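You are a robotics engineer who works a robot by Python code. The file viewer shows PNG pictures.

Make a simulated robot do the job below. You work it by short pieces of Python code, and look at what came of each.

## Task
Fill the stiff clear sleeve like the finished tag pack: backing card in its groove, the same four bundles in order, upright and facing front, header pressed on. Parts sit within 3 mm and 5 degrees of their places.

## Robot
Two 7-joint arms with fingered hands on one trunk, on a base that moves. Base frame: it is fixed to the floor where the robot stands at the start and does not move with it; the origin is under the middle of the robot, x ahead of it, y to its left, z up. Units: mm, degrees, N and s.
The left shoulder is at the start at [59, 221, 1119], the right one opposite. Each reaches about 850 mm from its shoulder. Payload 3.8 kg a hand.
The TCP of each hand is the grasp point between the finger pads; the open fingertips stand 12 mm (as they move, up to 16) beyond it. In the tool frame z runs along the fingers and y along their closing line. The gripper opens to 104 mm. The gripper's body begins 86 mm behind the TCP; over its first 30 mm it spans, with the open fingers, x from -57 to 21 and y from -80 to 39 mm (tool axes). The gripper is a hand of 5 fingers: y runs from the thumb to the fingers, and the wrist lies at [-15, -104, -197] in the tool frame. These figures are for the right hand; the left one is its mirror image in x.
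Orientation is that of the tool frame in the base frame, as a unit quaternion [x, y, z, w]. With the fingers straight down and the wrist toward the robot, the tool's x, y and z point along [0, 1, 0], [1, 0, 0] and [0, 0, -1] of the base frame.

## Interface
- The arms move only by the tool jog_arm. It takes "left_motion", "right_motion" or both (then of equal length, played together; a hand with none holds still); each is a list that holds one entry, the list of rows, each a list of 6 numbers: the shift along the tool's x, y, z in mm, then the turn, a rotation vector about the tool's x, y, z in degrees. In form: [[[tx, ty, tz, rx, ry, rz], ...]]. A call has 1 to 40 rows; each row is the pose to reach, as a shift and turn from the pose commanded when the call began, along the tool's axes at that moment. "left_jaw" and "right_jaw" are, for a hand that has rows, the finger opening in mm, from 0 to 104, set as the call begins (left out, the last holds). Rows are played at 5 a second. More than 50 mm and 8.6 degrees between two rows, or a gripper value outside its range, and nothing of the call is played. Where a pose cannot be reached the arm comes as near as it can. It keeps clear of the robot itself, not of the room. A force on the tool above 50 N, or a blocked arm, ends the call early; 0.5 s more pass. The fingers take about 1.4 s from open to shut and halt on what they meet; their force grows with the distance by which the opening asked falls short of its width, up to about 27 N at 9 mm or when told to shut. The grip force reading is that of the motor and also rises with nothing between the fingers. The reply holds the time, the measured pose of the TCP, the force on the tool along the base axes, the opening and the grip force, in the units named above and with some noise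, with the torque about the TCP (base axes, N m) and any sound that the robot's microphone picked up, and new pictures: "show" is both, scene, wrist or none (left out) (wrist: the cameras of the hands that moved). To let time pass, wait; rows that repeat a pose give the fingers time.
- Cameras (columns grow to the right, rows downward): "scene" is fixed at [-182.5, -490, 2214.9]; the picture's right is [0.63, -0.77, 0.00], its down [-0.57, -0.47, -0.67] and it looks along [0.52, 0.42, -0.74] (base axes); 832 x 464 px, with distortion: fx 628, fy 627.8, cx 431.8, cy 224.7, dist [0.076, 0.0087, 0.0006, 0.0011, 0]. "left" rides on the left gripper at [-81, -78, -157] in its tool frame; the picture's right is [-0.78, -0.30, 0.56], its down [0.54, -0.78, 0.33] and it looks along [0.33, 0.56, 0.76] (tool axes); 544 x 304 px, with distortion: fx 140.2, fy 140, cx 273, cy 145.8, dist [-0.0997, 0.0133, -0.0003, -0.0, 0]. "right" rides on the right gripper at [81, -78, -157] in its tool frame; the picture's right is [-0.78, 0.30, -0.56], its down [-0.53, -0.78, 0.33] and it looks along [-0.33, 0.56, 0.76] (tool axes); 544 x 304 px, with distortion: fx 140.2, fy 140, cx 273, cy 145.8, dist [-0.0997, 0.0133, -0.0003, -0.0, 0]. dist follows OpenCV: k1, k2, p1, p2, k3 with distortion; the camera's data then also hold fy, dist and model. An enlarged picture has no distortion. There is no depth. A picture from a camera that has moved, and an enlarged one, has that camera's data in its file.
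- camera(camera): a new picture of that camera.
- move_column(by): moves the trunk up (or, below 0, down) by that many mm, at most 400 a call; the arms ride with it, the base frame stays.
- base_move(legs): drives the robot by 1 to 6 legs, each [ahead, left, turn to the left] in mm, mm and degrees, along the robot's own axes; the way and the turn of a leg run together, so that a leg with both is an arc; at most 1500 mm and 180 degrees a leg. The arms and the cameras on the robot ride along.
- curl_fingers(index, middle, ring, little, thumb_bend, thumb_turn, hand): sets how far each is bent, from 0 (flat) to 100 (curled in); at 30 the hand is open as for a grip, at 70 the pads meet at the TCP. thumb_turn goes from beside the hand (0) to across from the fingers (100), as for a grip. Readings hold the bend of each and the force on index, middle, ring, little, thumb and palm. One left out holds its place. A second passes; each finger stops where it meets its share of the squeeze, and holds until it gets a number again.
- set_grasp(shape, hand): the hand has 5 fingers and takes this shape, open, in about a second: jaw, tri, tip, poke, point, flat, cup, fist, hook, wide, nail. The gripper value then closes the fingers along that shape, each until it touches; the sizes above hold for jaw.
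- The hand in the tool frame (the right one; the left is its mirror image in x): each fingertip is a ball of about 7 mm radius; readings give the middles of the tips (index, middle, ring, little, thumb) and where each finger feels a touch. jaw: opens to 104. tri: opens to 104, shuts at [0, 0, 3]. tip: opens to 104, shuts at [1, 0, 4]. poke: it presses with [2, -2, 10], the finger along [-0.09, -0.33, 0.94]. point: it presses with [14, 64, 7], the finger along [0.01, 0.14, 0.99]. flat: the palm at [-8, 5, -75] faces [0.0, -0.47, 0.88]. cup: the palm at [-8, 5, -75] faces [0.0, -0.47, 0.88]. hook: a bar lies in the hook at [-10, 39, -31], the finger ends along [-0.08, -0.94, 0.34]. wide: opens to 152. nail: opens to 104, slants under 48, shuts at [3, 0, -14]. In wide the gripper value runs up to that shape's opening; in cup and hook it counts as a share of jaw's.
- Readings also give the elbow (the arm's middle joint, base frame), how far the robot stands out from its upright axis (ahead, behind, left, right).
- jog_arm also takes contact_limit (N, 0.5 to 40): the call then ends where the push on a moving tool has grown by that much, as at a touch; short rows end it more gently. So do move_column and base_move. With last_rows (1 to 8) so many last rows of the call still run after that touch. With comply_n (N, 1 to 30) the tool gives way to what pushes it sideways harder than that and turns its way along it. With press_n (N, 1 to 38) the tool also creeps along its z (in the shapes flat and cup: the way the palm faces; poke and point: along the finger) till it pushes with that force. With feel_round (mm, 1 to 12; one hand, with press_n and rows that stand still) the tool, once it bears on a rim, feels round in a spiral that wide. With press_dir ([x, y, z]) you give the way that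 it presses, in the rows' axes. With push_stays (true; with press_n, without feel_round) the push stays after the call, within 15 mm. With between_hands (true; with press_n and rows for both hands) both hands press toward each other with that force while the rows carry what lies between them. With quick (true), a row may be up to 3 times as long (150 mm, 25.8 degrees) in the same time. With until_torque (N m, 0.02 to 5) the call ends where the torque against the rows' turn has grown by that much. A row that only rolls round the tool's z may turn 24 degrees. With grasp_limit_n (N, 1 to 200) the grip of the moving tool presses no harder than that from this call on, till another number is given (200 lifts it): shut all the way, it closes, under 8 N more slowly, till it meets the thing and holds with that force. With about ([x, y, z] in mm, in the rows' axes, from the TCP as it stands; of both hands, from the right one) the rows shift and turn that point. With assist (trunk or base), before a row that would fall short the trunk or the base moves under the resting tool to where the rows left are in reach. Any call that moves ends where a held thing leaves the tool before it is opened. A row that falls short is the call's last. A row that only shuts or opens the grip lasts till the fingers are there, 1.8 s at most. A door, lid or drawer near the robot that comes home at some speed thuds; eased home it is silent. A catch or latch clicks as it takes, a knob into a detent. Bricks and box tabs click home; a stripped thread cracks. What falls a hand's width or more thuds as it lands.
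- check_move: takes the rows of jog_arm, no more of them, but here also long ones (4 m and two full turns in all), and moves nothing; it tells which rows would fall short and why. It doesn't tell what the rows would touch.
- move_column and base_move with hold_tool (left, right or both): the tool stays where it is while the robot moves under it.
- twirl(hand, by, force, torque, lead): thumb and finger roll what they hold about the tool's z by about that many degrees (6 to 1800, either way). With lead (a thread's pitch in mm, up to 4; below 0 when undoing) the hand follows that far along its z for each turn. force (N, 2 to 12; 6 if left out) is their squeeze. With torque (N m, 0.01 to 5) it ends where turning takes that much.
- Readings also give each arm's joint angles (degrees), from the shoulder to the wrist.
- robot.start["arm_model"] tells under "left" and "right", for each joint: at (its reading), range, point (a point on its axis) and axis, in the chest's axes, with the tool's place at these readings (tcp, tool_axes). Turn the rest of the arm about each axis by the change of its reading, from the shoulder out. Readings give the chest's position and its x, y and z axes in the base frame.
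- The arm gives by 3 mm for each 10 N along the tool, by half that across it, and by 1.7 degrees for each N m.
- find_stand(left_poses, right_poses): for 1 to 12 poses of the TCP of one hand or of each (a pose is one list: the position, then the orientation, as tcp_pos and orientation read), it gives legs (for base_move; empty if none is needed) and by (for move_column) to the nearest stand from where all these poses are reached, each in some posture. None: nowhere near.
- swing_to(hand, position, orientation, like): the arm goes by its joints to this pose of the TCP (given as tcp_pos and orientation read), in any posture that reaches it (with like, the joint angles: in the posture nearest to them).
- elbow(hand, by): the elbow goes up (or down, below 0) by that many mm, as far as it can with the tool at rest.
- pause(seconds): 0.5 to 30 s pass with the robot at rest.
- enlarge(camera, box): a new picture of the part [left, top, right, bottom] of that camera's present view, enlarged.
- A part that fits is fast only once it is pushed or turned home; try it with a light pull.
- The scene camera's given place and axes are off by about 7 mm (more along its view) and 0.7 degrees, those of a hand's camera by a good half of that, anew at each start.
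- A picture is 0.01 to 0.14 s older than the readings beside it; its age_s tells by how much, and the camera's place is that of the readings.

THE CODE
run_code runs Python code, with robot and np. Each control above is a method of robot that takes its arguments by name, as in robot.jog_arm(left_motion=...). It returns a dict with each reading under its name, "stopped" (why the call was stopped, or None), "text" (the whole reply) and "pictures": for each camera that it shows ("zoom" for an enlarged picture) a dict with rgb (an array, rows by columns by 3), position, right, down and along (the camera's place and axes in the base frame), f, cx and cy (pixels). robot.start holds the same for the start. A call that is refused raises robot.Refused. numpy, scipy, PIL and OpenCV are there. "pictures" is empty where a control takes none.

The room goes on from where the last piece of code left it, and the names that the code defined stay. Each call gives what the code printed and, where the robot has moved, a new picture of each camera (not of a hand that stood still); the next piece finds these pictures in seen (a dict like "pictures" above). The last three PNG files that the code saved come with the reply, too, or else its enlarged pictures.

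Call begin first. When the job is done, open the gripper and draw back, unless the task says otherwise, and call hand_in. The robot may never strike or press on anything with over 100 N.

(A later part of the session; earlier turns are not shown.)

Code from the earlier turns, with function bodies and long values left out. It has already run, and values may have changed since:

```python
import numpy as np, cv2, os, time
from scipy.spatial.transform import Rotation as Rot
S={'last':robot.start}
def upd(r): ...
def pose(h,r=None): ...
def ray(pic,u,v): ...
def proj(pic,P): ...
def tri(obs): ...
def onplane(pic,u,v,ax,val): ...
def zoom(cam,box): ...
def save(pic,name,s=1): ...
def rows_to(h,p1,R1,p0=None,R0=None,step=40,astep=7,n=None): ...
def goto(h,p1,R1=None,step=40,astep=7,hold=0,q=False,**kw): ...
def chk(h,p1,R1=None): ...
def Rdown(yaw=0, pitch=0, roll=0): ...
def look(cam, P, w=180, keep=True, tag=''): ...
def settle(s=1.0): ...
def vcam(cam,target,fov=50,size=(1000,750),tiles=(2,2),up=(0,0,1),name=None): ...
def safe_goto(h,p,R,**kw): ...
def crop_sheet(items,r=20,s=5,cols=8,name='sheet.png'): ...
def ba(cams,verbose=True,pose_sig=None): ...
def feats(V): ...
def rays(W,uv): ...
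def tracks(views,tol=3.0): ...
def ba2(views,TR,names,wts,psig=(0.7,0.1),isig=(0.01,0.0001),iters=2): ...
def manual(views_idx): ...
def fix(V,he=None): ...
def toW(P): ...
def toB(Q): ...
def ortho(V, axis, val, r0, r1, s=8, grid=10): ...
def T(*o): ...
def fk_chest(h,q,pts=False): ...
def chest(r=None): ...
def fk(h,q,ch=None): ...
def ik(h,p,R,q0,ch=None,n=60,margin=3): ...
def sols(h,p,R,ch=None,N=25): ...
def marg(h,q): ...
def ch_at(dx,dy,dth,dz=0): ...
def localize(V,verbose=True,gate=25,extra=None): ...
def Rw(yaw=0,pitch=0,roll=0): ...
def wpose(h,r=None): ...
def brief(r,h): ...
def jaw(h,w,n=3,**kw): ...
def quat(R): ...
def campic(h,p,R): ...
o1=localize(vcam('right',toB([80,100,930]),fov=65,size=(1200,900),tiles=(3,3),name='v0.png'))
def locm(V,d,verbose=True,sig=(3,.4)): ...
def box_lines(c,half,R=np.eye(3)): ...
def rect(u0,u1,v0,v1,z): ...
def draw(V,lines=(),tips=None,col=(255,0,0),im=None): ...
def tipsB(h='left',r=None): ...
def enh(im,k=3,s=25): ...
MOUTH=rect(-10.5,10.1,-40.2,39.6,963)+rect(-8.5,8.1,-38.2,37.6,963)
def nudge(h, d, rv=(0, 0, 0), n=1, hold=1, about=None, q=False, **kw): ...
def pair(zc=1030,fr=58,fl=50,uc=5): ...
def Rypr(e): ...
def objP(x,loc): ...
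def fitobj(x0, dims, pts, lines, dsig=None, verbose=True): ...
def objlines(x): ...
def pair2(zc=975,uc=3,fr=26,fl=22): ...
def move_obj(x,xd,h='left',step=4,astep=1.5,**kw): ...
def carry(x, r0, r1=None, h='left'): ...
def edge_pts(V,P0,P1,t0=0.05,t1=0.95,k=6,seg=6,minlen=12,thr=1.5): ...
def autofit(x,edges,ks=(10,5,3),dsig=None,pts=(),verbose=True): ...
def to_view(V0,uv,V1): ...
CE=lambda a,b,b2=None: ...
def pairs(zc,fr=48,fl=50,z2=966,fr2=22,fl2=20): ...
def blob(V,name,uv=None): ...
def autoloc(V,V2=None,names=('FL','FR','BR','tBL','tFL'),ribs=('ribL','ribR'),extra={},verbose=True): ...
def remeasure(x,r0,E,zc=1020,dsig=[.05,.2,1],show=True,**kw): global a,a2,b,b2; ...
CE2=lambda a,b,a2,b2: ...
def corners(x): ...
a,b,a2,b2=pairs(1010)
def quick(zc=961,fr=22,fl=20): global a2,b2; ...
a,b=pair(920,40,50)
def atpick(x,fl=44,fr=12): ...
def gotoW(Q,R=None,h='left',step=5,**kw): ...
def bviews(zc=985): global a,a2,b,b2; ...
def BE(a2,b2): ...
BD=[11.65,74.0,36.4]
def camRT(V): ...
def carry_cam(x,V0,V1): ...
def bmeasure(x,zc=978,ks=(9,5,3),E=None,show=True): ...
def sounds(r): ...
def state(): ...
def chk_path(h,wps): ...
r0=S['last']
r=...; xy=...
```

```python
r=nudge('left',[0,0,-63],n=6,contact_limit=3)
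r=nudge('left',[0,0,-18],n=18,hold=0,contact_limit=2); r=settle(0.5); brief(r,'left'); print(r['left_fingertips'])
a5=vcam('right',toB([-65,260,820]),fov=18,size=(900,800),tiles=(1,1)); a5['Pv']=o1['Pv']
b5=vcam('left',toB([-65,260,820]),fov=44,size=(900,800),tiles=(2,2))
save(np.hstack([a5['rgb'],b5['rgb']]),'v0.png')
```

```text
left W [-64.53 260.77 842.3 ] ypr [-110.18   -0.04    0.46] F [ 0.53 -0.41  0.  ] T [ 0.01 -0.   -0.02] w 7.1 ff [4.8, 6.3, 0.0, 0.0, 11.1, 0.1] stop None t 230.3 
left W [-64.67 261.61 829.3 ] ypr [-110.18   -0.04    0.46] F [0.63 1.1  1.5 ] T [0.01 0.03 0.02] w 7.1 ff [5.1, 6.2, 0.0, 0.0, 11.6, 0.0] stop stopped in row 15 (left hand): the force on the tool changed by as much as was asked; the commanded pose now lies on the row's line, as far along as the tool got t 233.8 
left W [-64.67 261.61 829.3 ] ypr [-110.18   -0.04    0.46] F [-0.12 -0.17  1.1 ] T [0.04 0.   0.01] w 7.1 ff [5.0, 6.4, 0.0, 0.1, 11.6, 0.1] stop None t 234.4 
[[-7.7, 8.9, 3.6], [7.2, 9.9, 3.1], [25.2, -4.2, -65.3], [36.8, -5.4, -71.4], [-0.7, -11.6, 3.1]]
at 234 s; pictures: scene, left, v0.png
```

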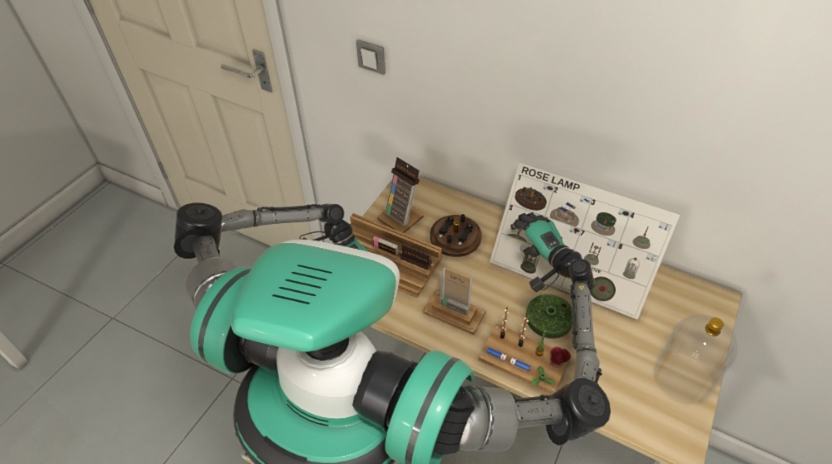

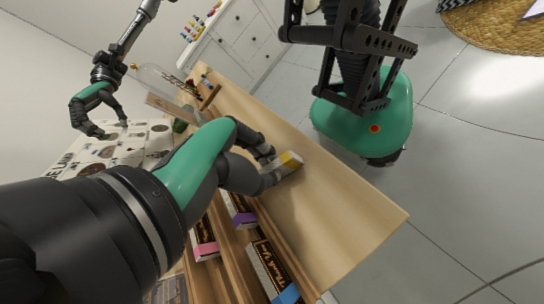

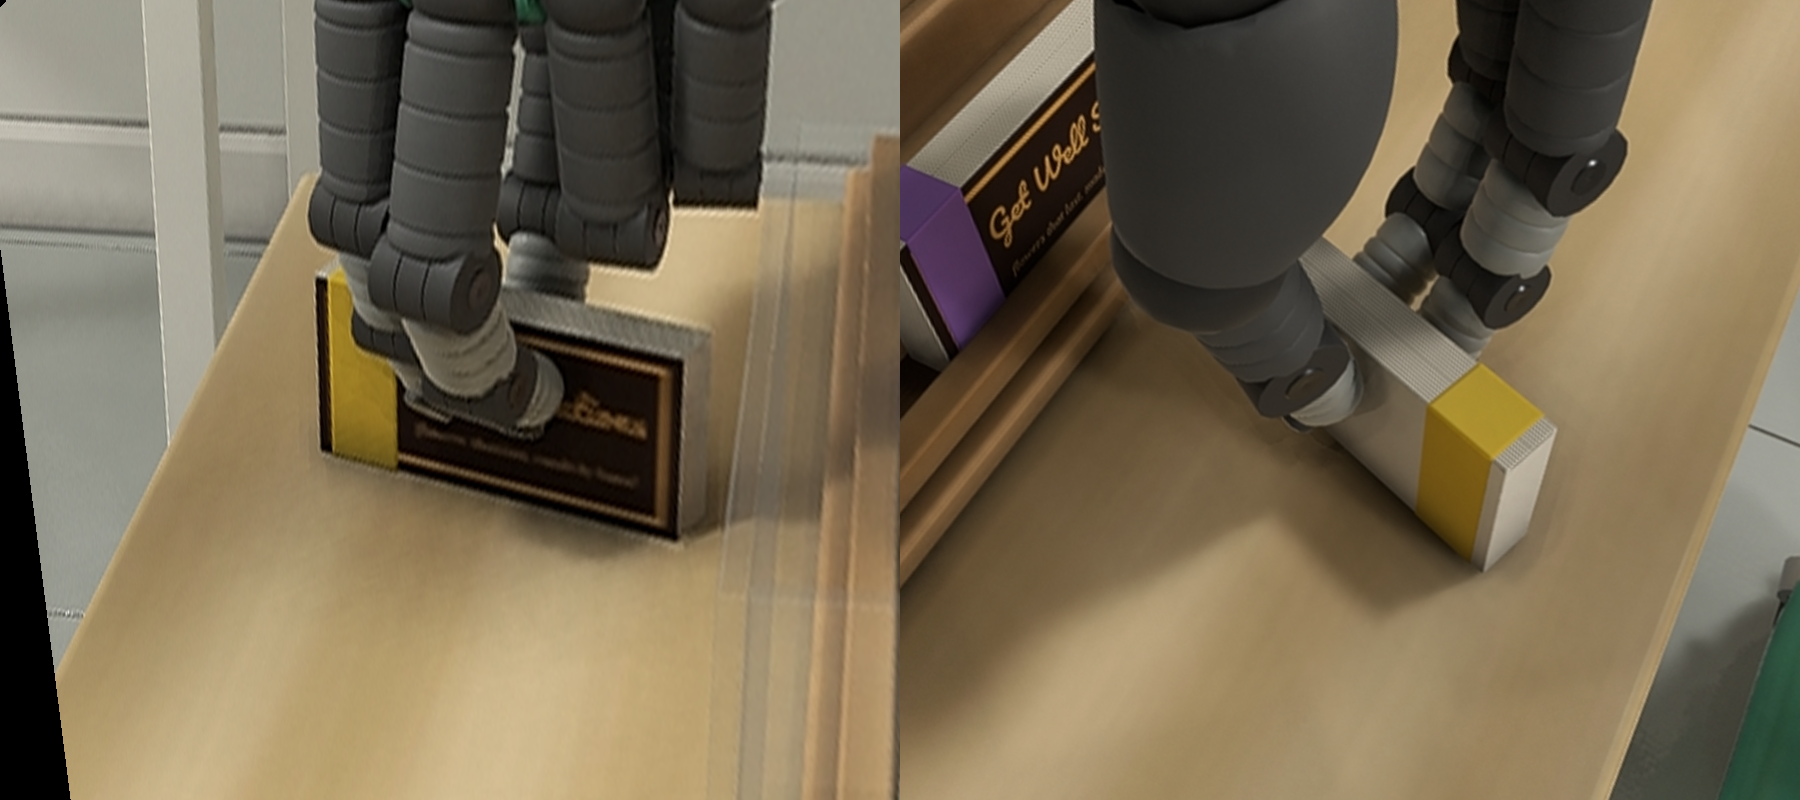

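```python
r=jaw('left',18,n=5); r=jaw('left',34,n=4); brief(r,'left'); print(sounds(r))
r=nudge('left',[0,0,70],n=7); 
r=safe_goto('left',toB([-65,260,905]),Rw(-20),astep=7)
r=safe_goto('left',toB([-65,260,905]),Rw(70),astep=7)
r=gotoW([-63,260,865],Rw(70),step=15); r=settle(1); brief(r,'left'); print(r['left_joint angles'])
xy=np.r_[-62.5,260,800,70,0,0,BD]
a5=vcam('right',toB([-65,260,835]),fov=18,size=(800,800),tiles=(1,1)); a5['Pv']=o1['Pv']
b5=vcam('left',toB([-65,260,835]),fov=44,size=(1000,800),tiles=(2,2))
save(np.hstack([draw(a5,objlines(xy),tipsB()),draw(b5,objlines(xy),tipsB())]),'v0.png')
```

```text
left W [-64.57 261.59 828.9 ] ypr [-110.18   -0.04    0.46] F [ 0.08  0.06 -0.07] T [0.   0.02 0.01] w 32.2 ff [0.0, 0.0, 0.0, 0.0, 0.0, 0.1] stop None t 237.9 
[]
left W [-65.26 260.2  900.  ] ypr [-110.18   -0.04    0.57] F [-0.55 -0.2  -0.2 ] T [ 0.    0.   -0.01] w 32.2 ff [0.1, 0.1, 0.0, 0.1, 0.0, 0.0] stop None t 239.7 
left W [-63.51 259.75 904.8 ] ypr [-19.95  -0.15  -0.17] F [ 1.1  -1.14 -0.3 ] T [0.05 0.02 0.02] w 32.2 ff [0.0, 0.1, 0.0, 0.1, 0.0, 0.0] stop None t 243.3 
left W [-66.14 259.87 904.6 ] ypr [70.05  0.12 -0.11] F [-0.63  0.43  0.4 ] T [ 0.01  0.01 -0.02] w 32.4 ff [0.1, 0.1, 0.0, 0.1, 0.1, 0.0] stop None t 246.5 
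left W [-62.37 261.36 864.8 ] ypr [69.93  0.12 -0.11] F [0.49 0.92 0.2 ] T [-0.03  0.02 -0.01] w 32.4 ff [0.0, 0.1, 0.1, 0.0, 0.0, 0.1] stop None t 247.6 
left W [-62.45 261.47 865.  ] ypr [69.93  0.12 -0.11] F [-0.26 -0.08  0.19] T [ 0.02 -0.02  0.04] w 32.4 ff [0.0, 0.0, 0.0, 0.0, 0.1, 0.0] stop None t 248.6 
[79.5, 47.9, -96.7, 118.6, 48.9, -108.8, 141.3]
at 249 s; pictures: scene, left, v0.png
```

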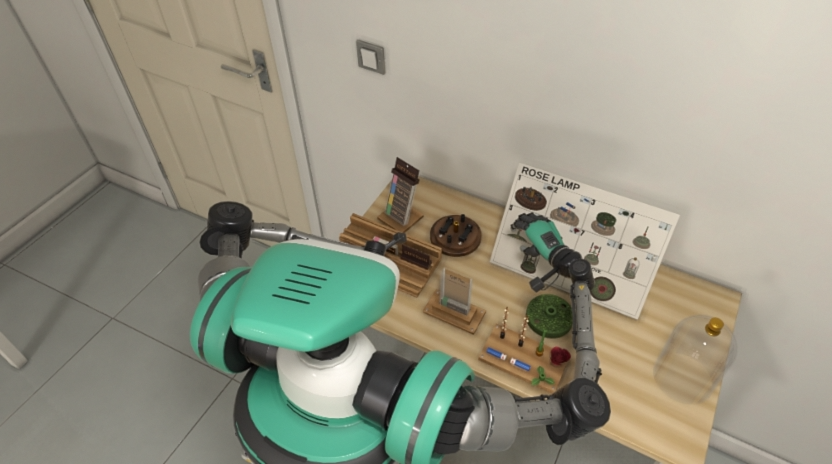

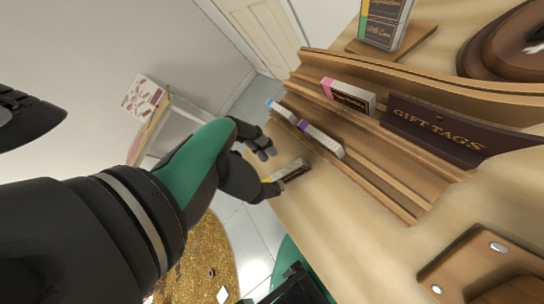

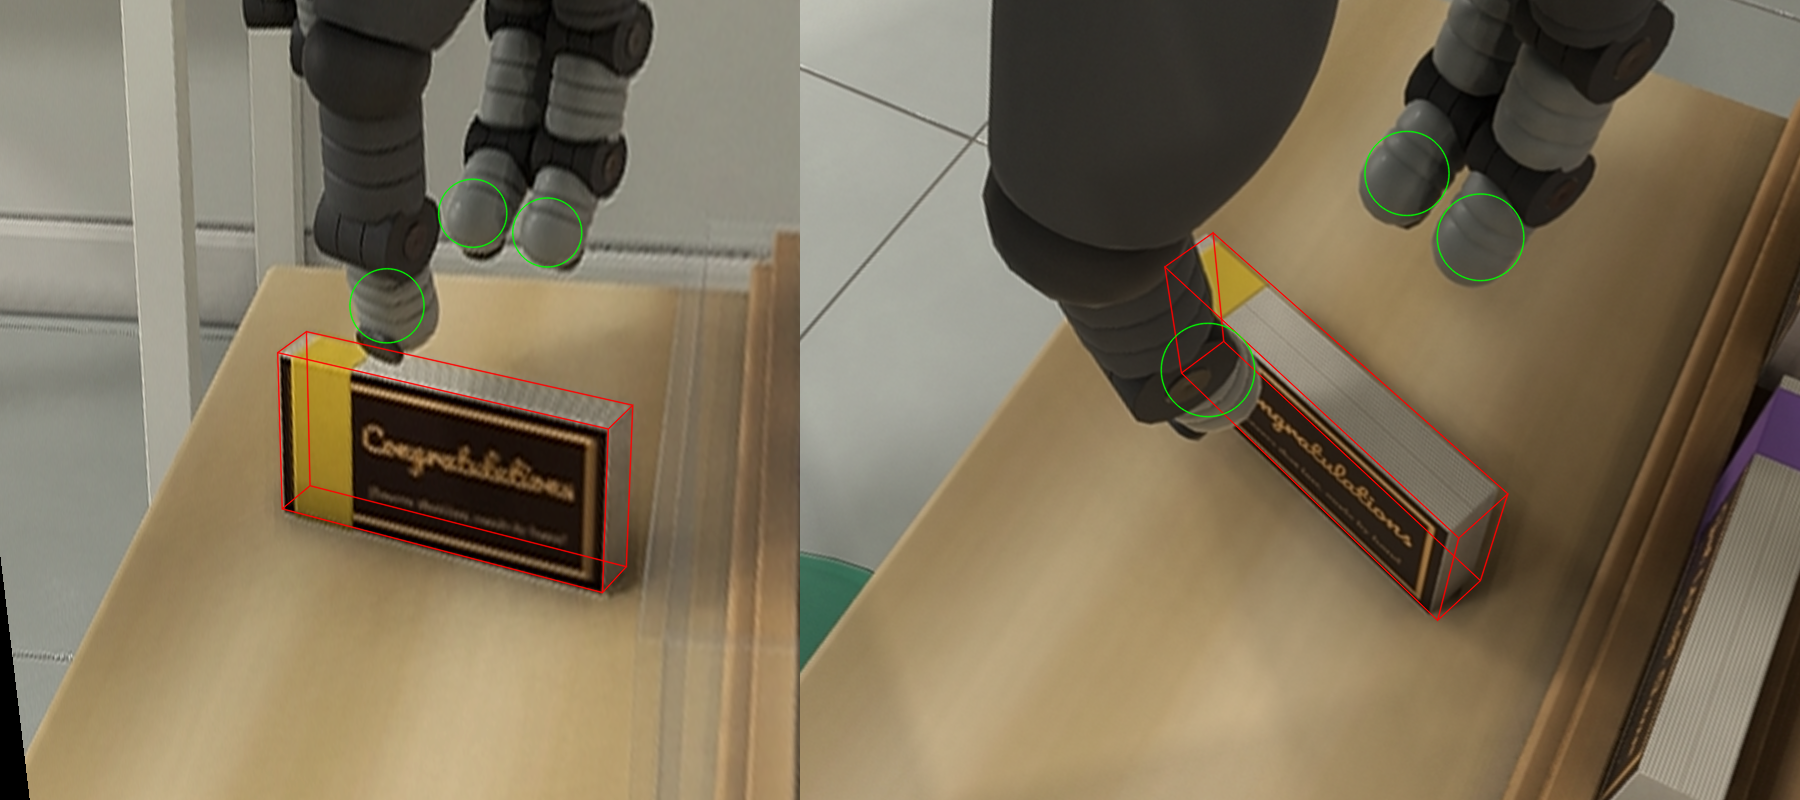

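```python
r=gotoW([-63.5,260.3,832],Rw(70),contact_limit=3); r=settle(0.5); brief(r,'left')
tq=toW(pose('left')[0])
if abs(tq[2]-831.5)>1.2: r=nudge('left',[0,0,831.5-tq[2]])
r=jaw('left',0,n=8,grasp_limit_n=12); r=settle(0.5); brief(r,'left'); print(r['left_fingertips'],r['left_touch'])
r0=S['last']; xy[:2]=[-63.5,260.3]
def to_sleeve(x,r0,z=1010):
    r=safe_goto('left',toB([0,0,1025]),Rw(),step=25)
    r=gotoW([0,1,z],Rw()); r=settle(1.5); brief(r,'left'); print(r['left_fingertips'],r['left_touch'])
    x=carry(x,r0); print(x)
    bviews(); autoloc(b,b2,names=('FL','FR','BR','tBL'),ribs=())
    save(np.hstack([draw(a2,objlines(x)+MOUTH),draw(b2,objlines(x)+MOUTH)]),'v0.png'); save(np.hstack([a2['rgb'],b2['rgb']]),'v1.png')
    return x
if r['left_finger forces'][4]>5:
    r=nudge('left',[0,0,80],n=8)
    r=safe_goto('left',toB([-60,260,930]),Rw(0),astep=6)
    r=safe_goto('left',toB([-30,200,1025]),Rw(0),step=25)
    xb=to_sleeve(xy,r0)
```

```text
left W [-63.12 259.67 831.6 ] ypr [69.93 -0.12  0.11] F [-0.51  0.51 -1.2 ] T [-0.02  0.   -0.02] w 32.4 ff [0.0, 0.0, 0.1, 0.1, 0.0, 0.1] stop None t 250.4 
left W [-63.24 259.59 831.8 ] ypr [69.93 -0.12  0.11] F [-0.25 -0.02 -0.2 ] T [-0.01 -0.01 -0.01] w 32.4 ff [0.0, 0.0, 0.0, 0.1, 0.0, 0.1] stop None t 250.9 
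left W [-63.22 259.69 831.8 ] ypr [69.93 -0.12  0.11] F [-0.33  0.05  0.76] T [-0.    0.03 -0.01] w 6.9 ff [5.3, 6.0, 0.0, 0.1, 11.3, 0.0] stop None t 254.2 
[[-9.1, 11.7, 3.6], [8.9, 12.3, 3.9], [25.5, -4.6, -66.1], [37.3, -5.4, -69.9], [-0.1, -10.2, 2.9]] [[-8.9, 7.7, 3.0], [8.9, 7.0, 4.2], None, None, [-0.3, -4.5, 4.3]]
left W [-63.81 258.79 911.5 ] ypr [69.93 -0.12  0.11] F [-0.14  0.33 -0.3 ] T [ 0.05 -0.01  0.  ] w 6.5 ff [5.3, 6.7, 0.1, 0.1, 12.1, 0.0] stop None t 256.3 
left W [-59.75 261.75 931.3 ] ypr [-0.07 -0.07  0.09] F [-0.82 -0.55 -0.7 ] T [ 0.01  0.01 -0.03] w 6.5 ff [5.4, 6.6, 0.0, 0.0, 11.9, 0.0] stop None t 259.3 
left W [ -29.35  198.73 1024.1 ] ypr [ 0.1  -0.15  0.18] F [ 0.39 -0.08  0.3 ] T [ 0.02 -0.02  0.  ] w 6.9 ff [5.1, 6.6, 0.0, 0.0, 11.7, 0.1] stop None t 260.7 
left W [  -1.15   -0.72 1025.4 ] ypr [ 0.1  -0.18 -0.15] F [-0.55 -0.2   0.5 ] T [0.   0.02 0.01] w 6.9 ff [5.2, 6.5, 0.0, 0.1, 11.6, 0.0] stop None t 263.1 
left W [   0.93    1.01 1010.3 ] ypr [0.1  0.41 0.04] F [-0.08  0.12  0.2 ] T [-0.01 -0.03  0.  ] w 7.0 ff [5.2, 6.6, 0.0, 0.1, 11.9, 0.1] stop None t 264.5 
left W [   1.22    0.95 1009.8 ] ypr [0.1  0.41 0.04] F [ 0.12  0.08 -0.23] T [0.   0.01 0.  ] w 7.0 ff [5.3, 6.5, 0.1, 0.0, 12.0, 0.0] stop None t 266.0 
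[[-8.9, 12.1, 2.7], [8.2, 10.9, 4.0], [25.5, -4.6, -66.1], [37.3, -5.4, -69.9], [-1.4, -10.3, 3.0]] [[-8.3, 7.1, 3.1], [8.6, 5.8, 4.5], None, None, [-0.5, -5.4, 3.1]]
[  1.99   1.39 978.01   0.16  -0.53  -0.07  11.65  74.    36.4 ]
locm left dP(W) [-0.05  0.19 -0.23] dR(W) [-0.03  0.04 -0.02] {'FL': [0.1, 0.4], 'FR': [-1.1, -0.5], 'BR': [0.7, -0.1], 'tBL': [0.1, 0.2]}
at 266 s; pictures: scene, left, v0.png, v1.png
```

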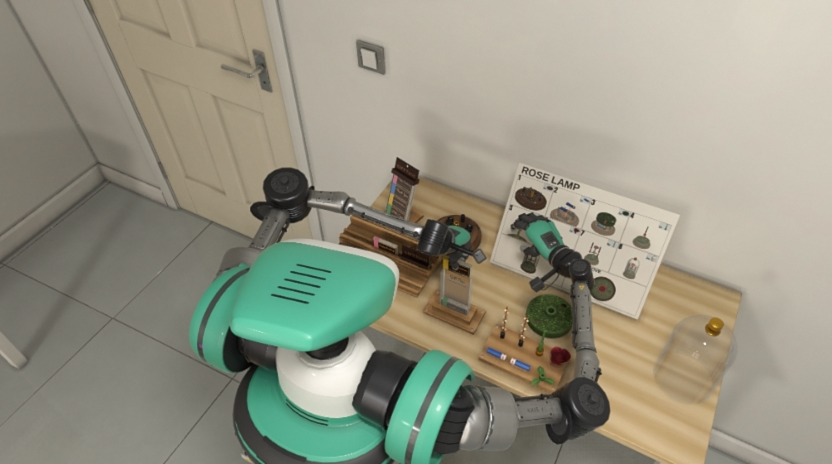

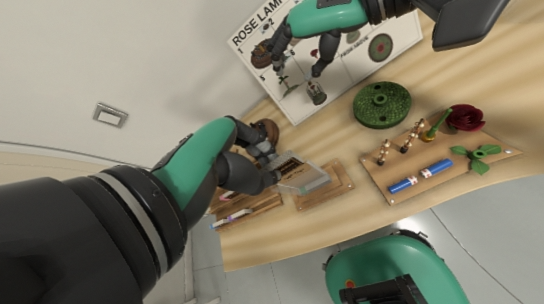

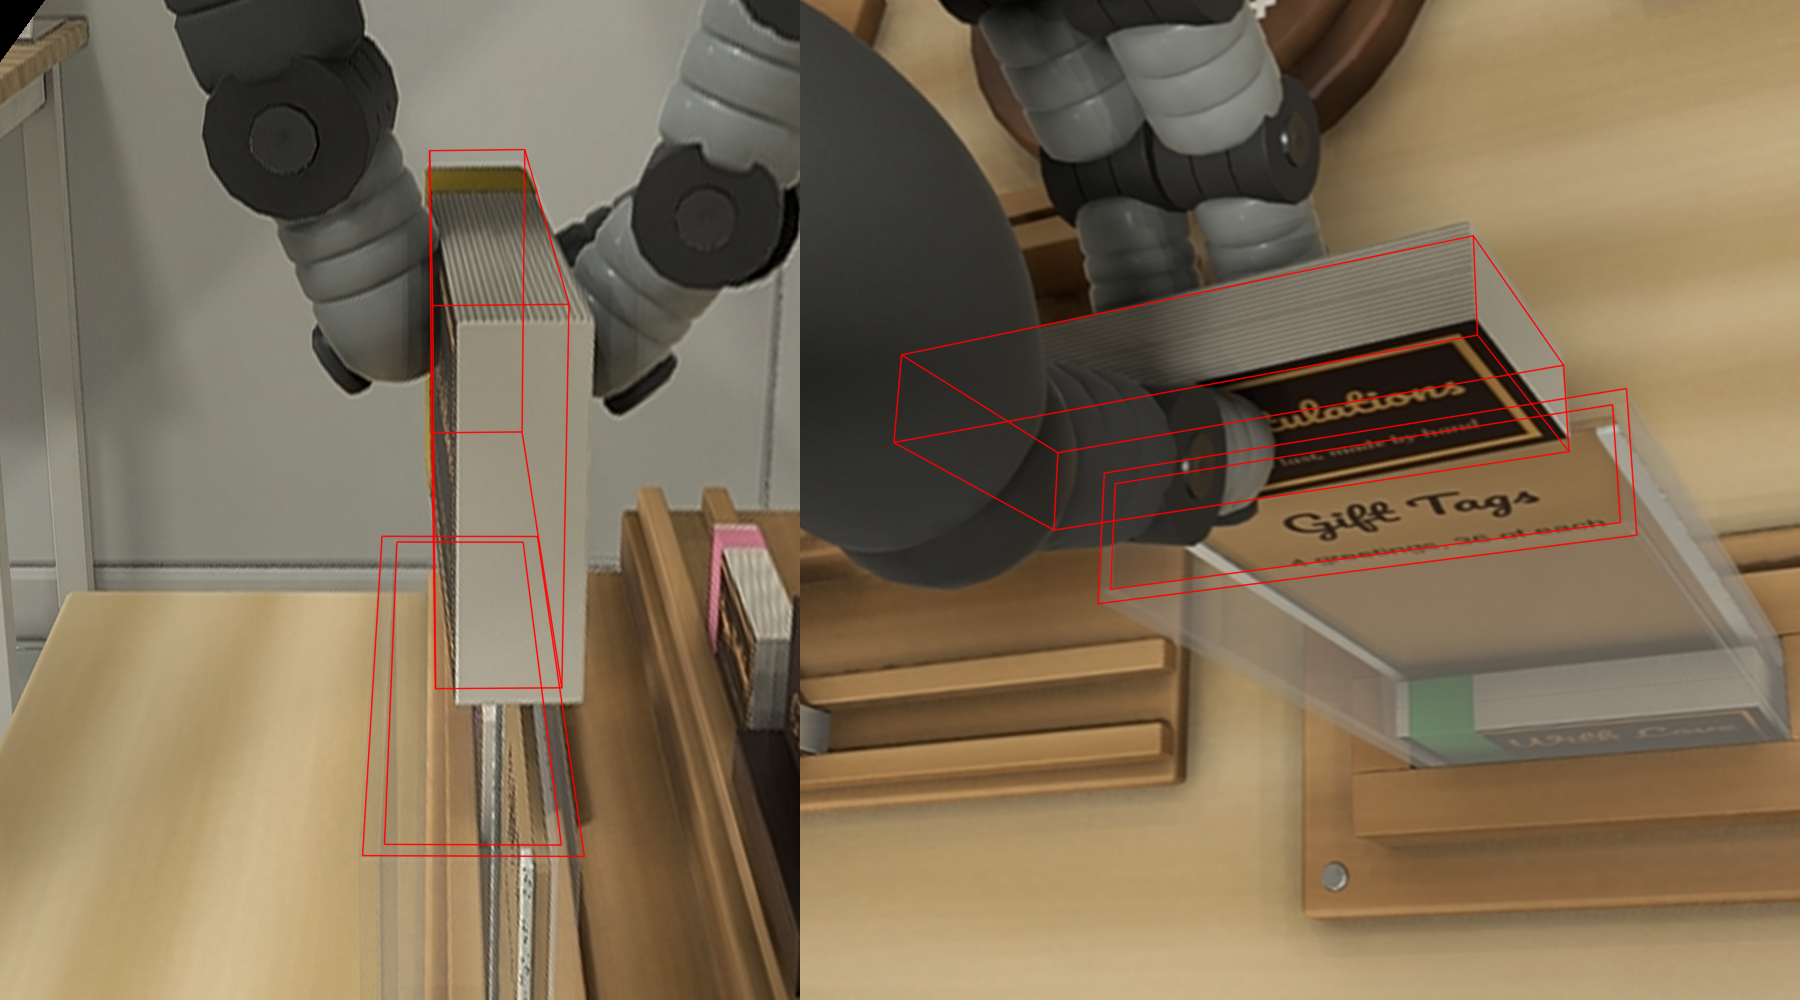

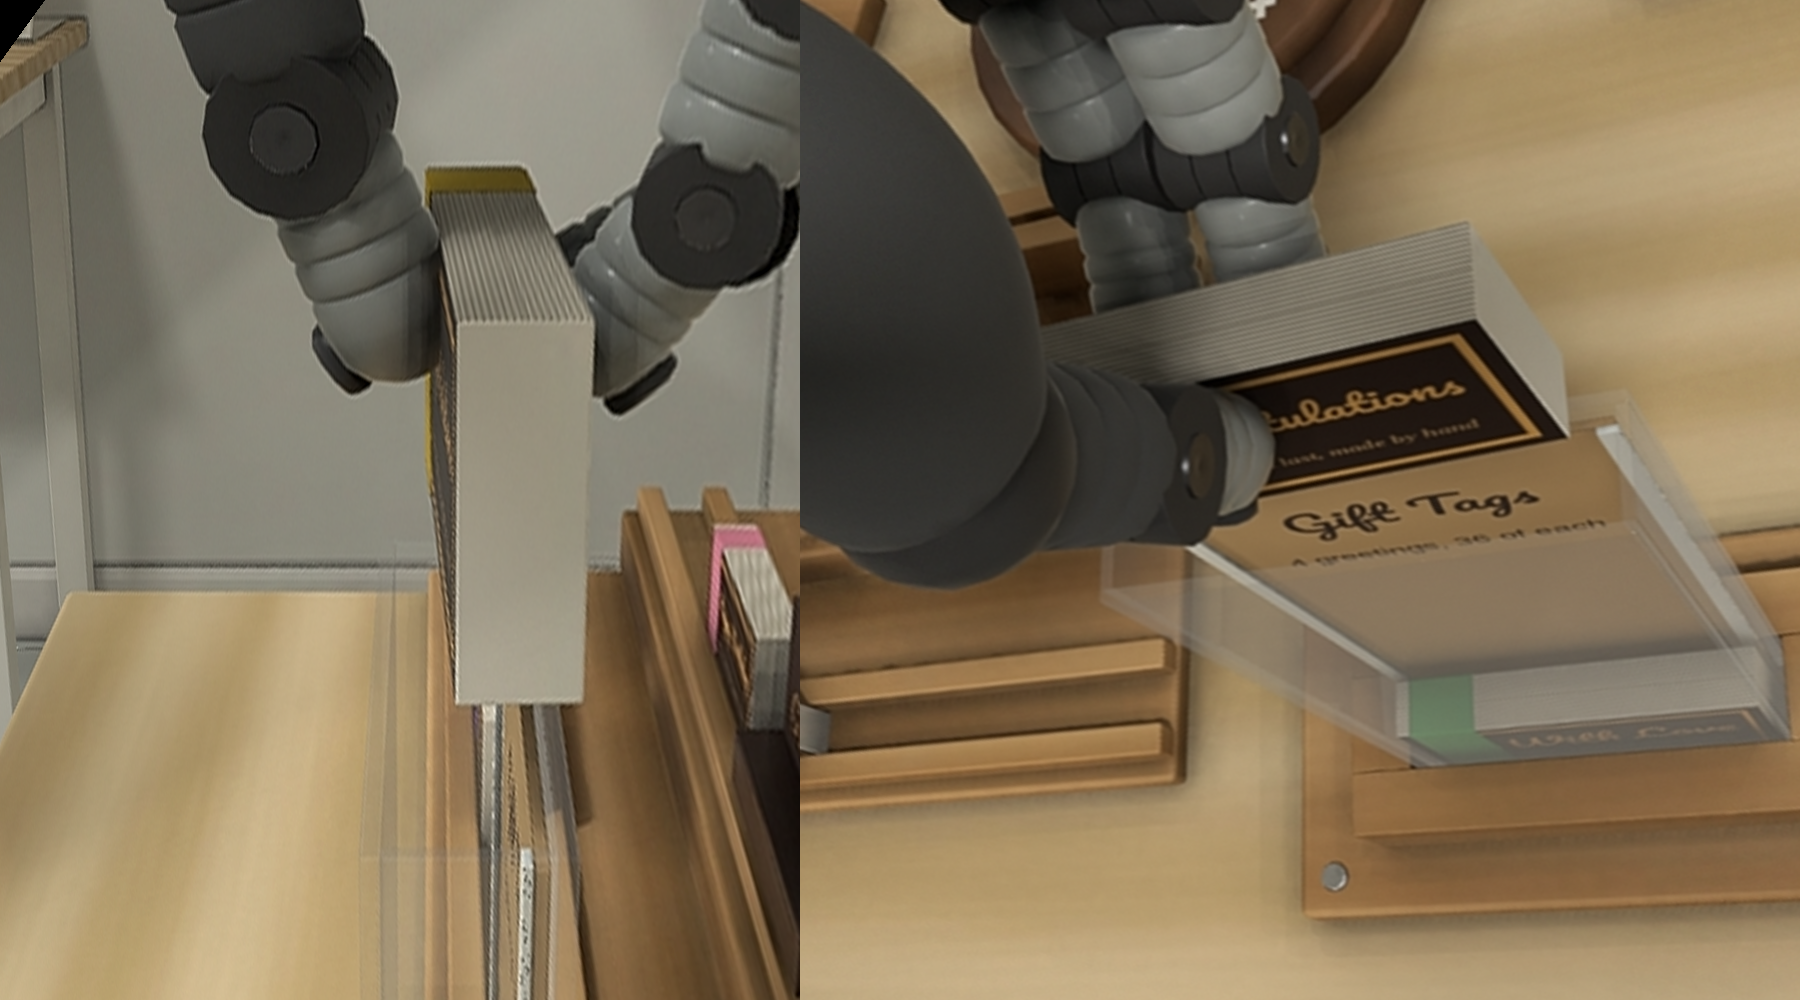

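```python
BE0=BE
BE=lambda a2,b2: BE0(a2,b2)+[(a2,(-1,1,1),(1,1,1),.15,.85)]
def bfit(x,A,B):
    # A: side view corners top-front, top-back, bottom-front, bottom-back; B: hand view top-back, top-front, bottom-front
    pts=[(a2,l,p) for l,p in zip([(-1,-1,1),(1,-1,1),(-1,-1,0),(1,-1,0)],A[:4])]+[(b2,l,p) for l,p in zip([(1,-1,1),(-1,-1,1),(-1,-1,0)],B)]+[(a2,(0,1,1),A[4])]
    x=fitobj(x[:6],BD,pts,[],dsig=[.02,.01,.05],verbose=False)
    x=autofit(x,BE(a2,b2),ks=(4,3),pts=pts[:2],dsig=[.02,.01,.05],verbose=False); print(x); return x
xb=bfit(xb,[(457,322),(594,321),(456,703),(583,703),(477,167)],[(668,221),(677,320),(769,437)])
r=move_obj(xb,np.r_[-1.3,3.5,968.5,0,0,4.5],contact_limit=2,step=3,astep=1); r=settle(1); brief(r,'left')
xb=bmeasure(xb)
```

```text
[  3.05   1.5  976.16   1.64  -0.32  -0.53  11.65  74.    36.48]
left W [  -3.82    0.74 1002.8 ] ypr [-1.77 -0.08  4.89] F [-0.24 -0.16 -1.1 ] T [-0.03  0.01  0.02] w 7.0 ff [5.3, 6.6, 0.0, 0.0, 11.9, 0.1] stop None t 267.5 
left W [  -3.8     0.83 1002.9 ] ypr [-1.6  -0.09  4.72] F [ 0.12 -0.12 -0.44] T [ 0.05 -0.01  0.  ] w 7.0 ff [5.3, 6.6, 0.0, 0.0, 11.9, 0.0] stop None t 268.5 
pred [ -1.97   4.3  968.8   -0.24  -0.06   4.23] 
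fit  [ -1.81   4.44 968.52   0.14  -0.13   3.99] right corner [ -1.72 -32.47 965.95] left corner [ -1.91  41.35 971.1 ]
at 269 s; pictures: scene, left, v0.png
```

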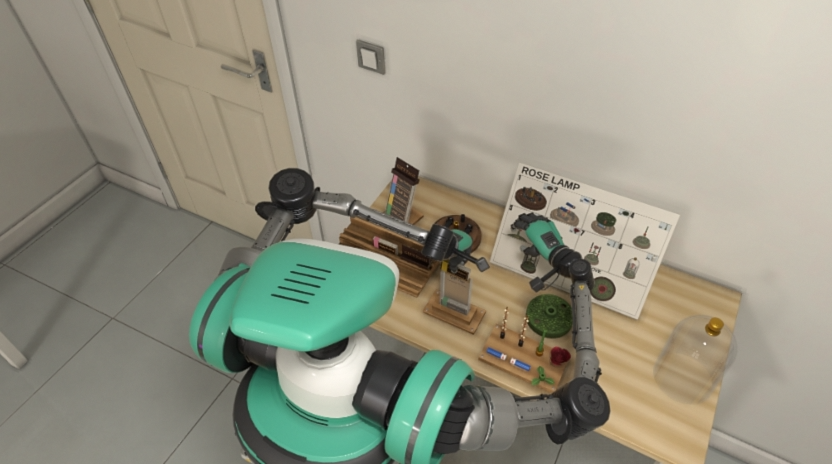

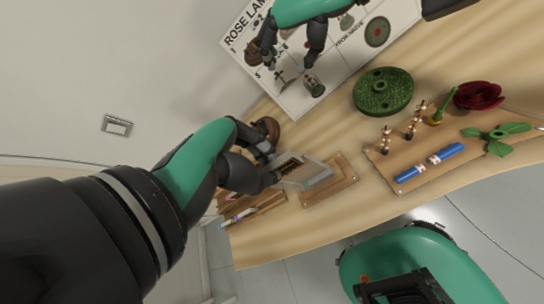

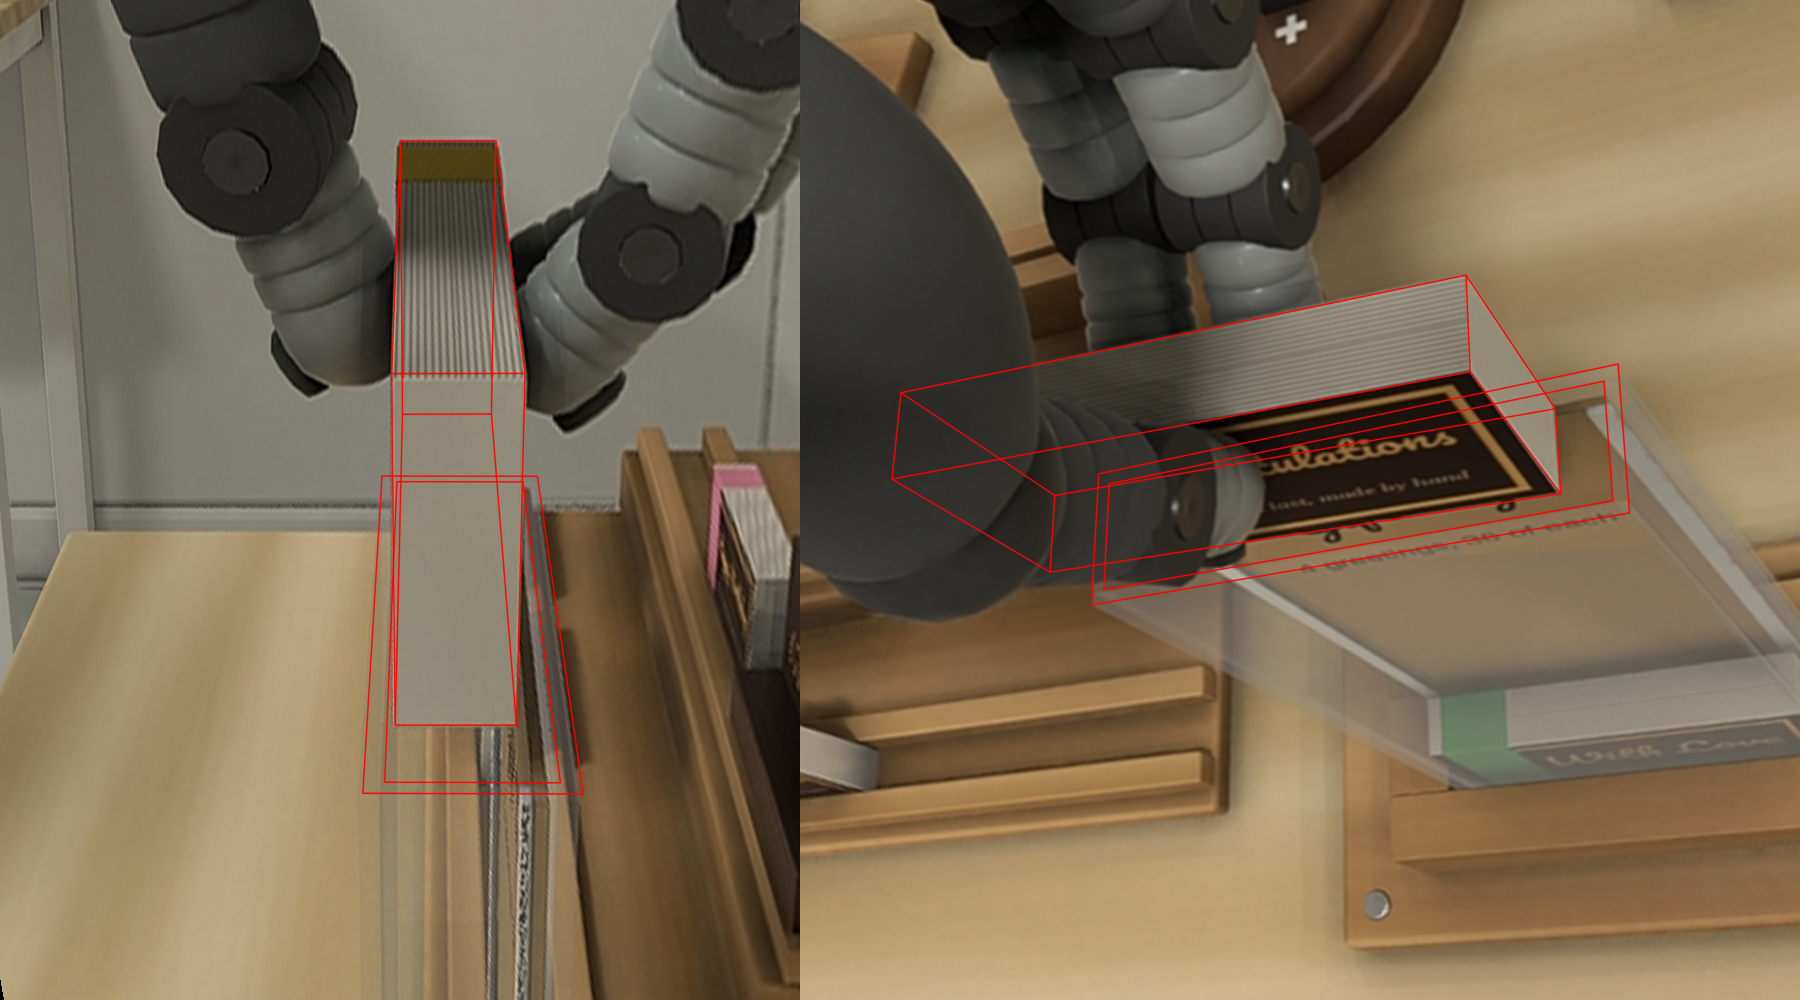

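```python
def dip(x):
    r=move_obj(x,np.r_[-1.3,3.5,963.2,0.0,0,4.6],contact_limit=1.5,step=1.5,astep=1); r=settle(0.5)
    x=bmeasure(x,972,show=False); c=corners(x)
    if not (c[0,2]<961.3 and c[1,2]>963.8) and r['stopped'] is None:
        r=nudge('left',[0,0,963.2-x[2]],n=2,contact_limit=1.5); r=settle(0.5); x=bmeasure(x,972,show=False); c=corners(x)
    if c[0,2]<962.0 and c[1,2]>963.8:
        r=nudge('left',[-2.9-x[0],0,0],n=2,contact_limit=1.5)
        r=nudge('left',[0,-38.4-c[0,1],0],n=4,contact_limit=1.5); r=settle(0.5)
    x=bmeasure(x,972); save(np.hstack([a2['rgb'],b2['rgb']]),'v1.png'); return x
xb=dip(xb)
```

```text
left W [ -3.49  -0.15 996.4 ] ypr [-1.75 -0.46  5.16] F [0.26 0.25 0.2 ] T [-0.02  0.02 -0.02] w 7.0 ff [5.3, 6.6, 0.1, 0.0, 11.9, 0.0] stop None t 269.7 
pred [ -1.37   3.63 962.79   0.12   0.09   4.44] 
fit  [ -1.35   3.67 962.85   0.15   0.04   4.45] right corner [ -1.25 -33.22 959.99] left corner [ -1.44  40.56 965.72]
left W [ -3.55  -0.44 997.5 ] ypr [-1.81 -0.66  5.75] F [ 1.02 -0.51 -0.8 ] T [-0.02 -0.03 -0.03] w 7.0 ff [5.3, 6.6, 0.0, 0.1, 11.9, 0.0] stop None t 271.1 
left W [ -4.59  -5.13 996.3 ] ypr [-1.81 -0.66  5.75] F [ 0.06  0.29 -1.  ] T [-0.01  0.   -0.02] w 7.0 ff [5.3, 6.6, 0.0, 0.0, 12.1, 0.1] stop None t 272.2 
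pred [ -2.11  -1.37 962.86   0.18   0.52   5.01] 
fit  [ -2.51  -2.07 963.17   0.02   0.14   4.33] right corner [ -2.5  -38.97 960.38] left corner [ -2.52  34.82 965.97]
at 273 s; pictures: scene, left, v0.png, v1.png
```

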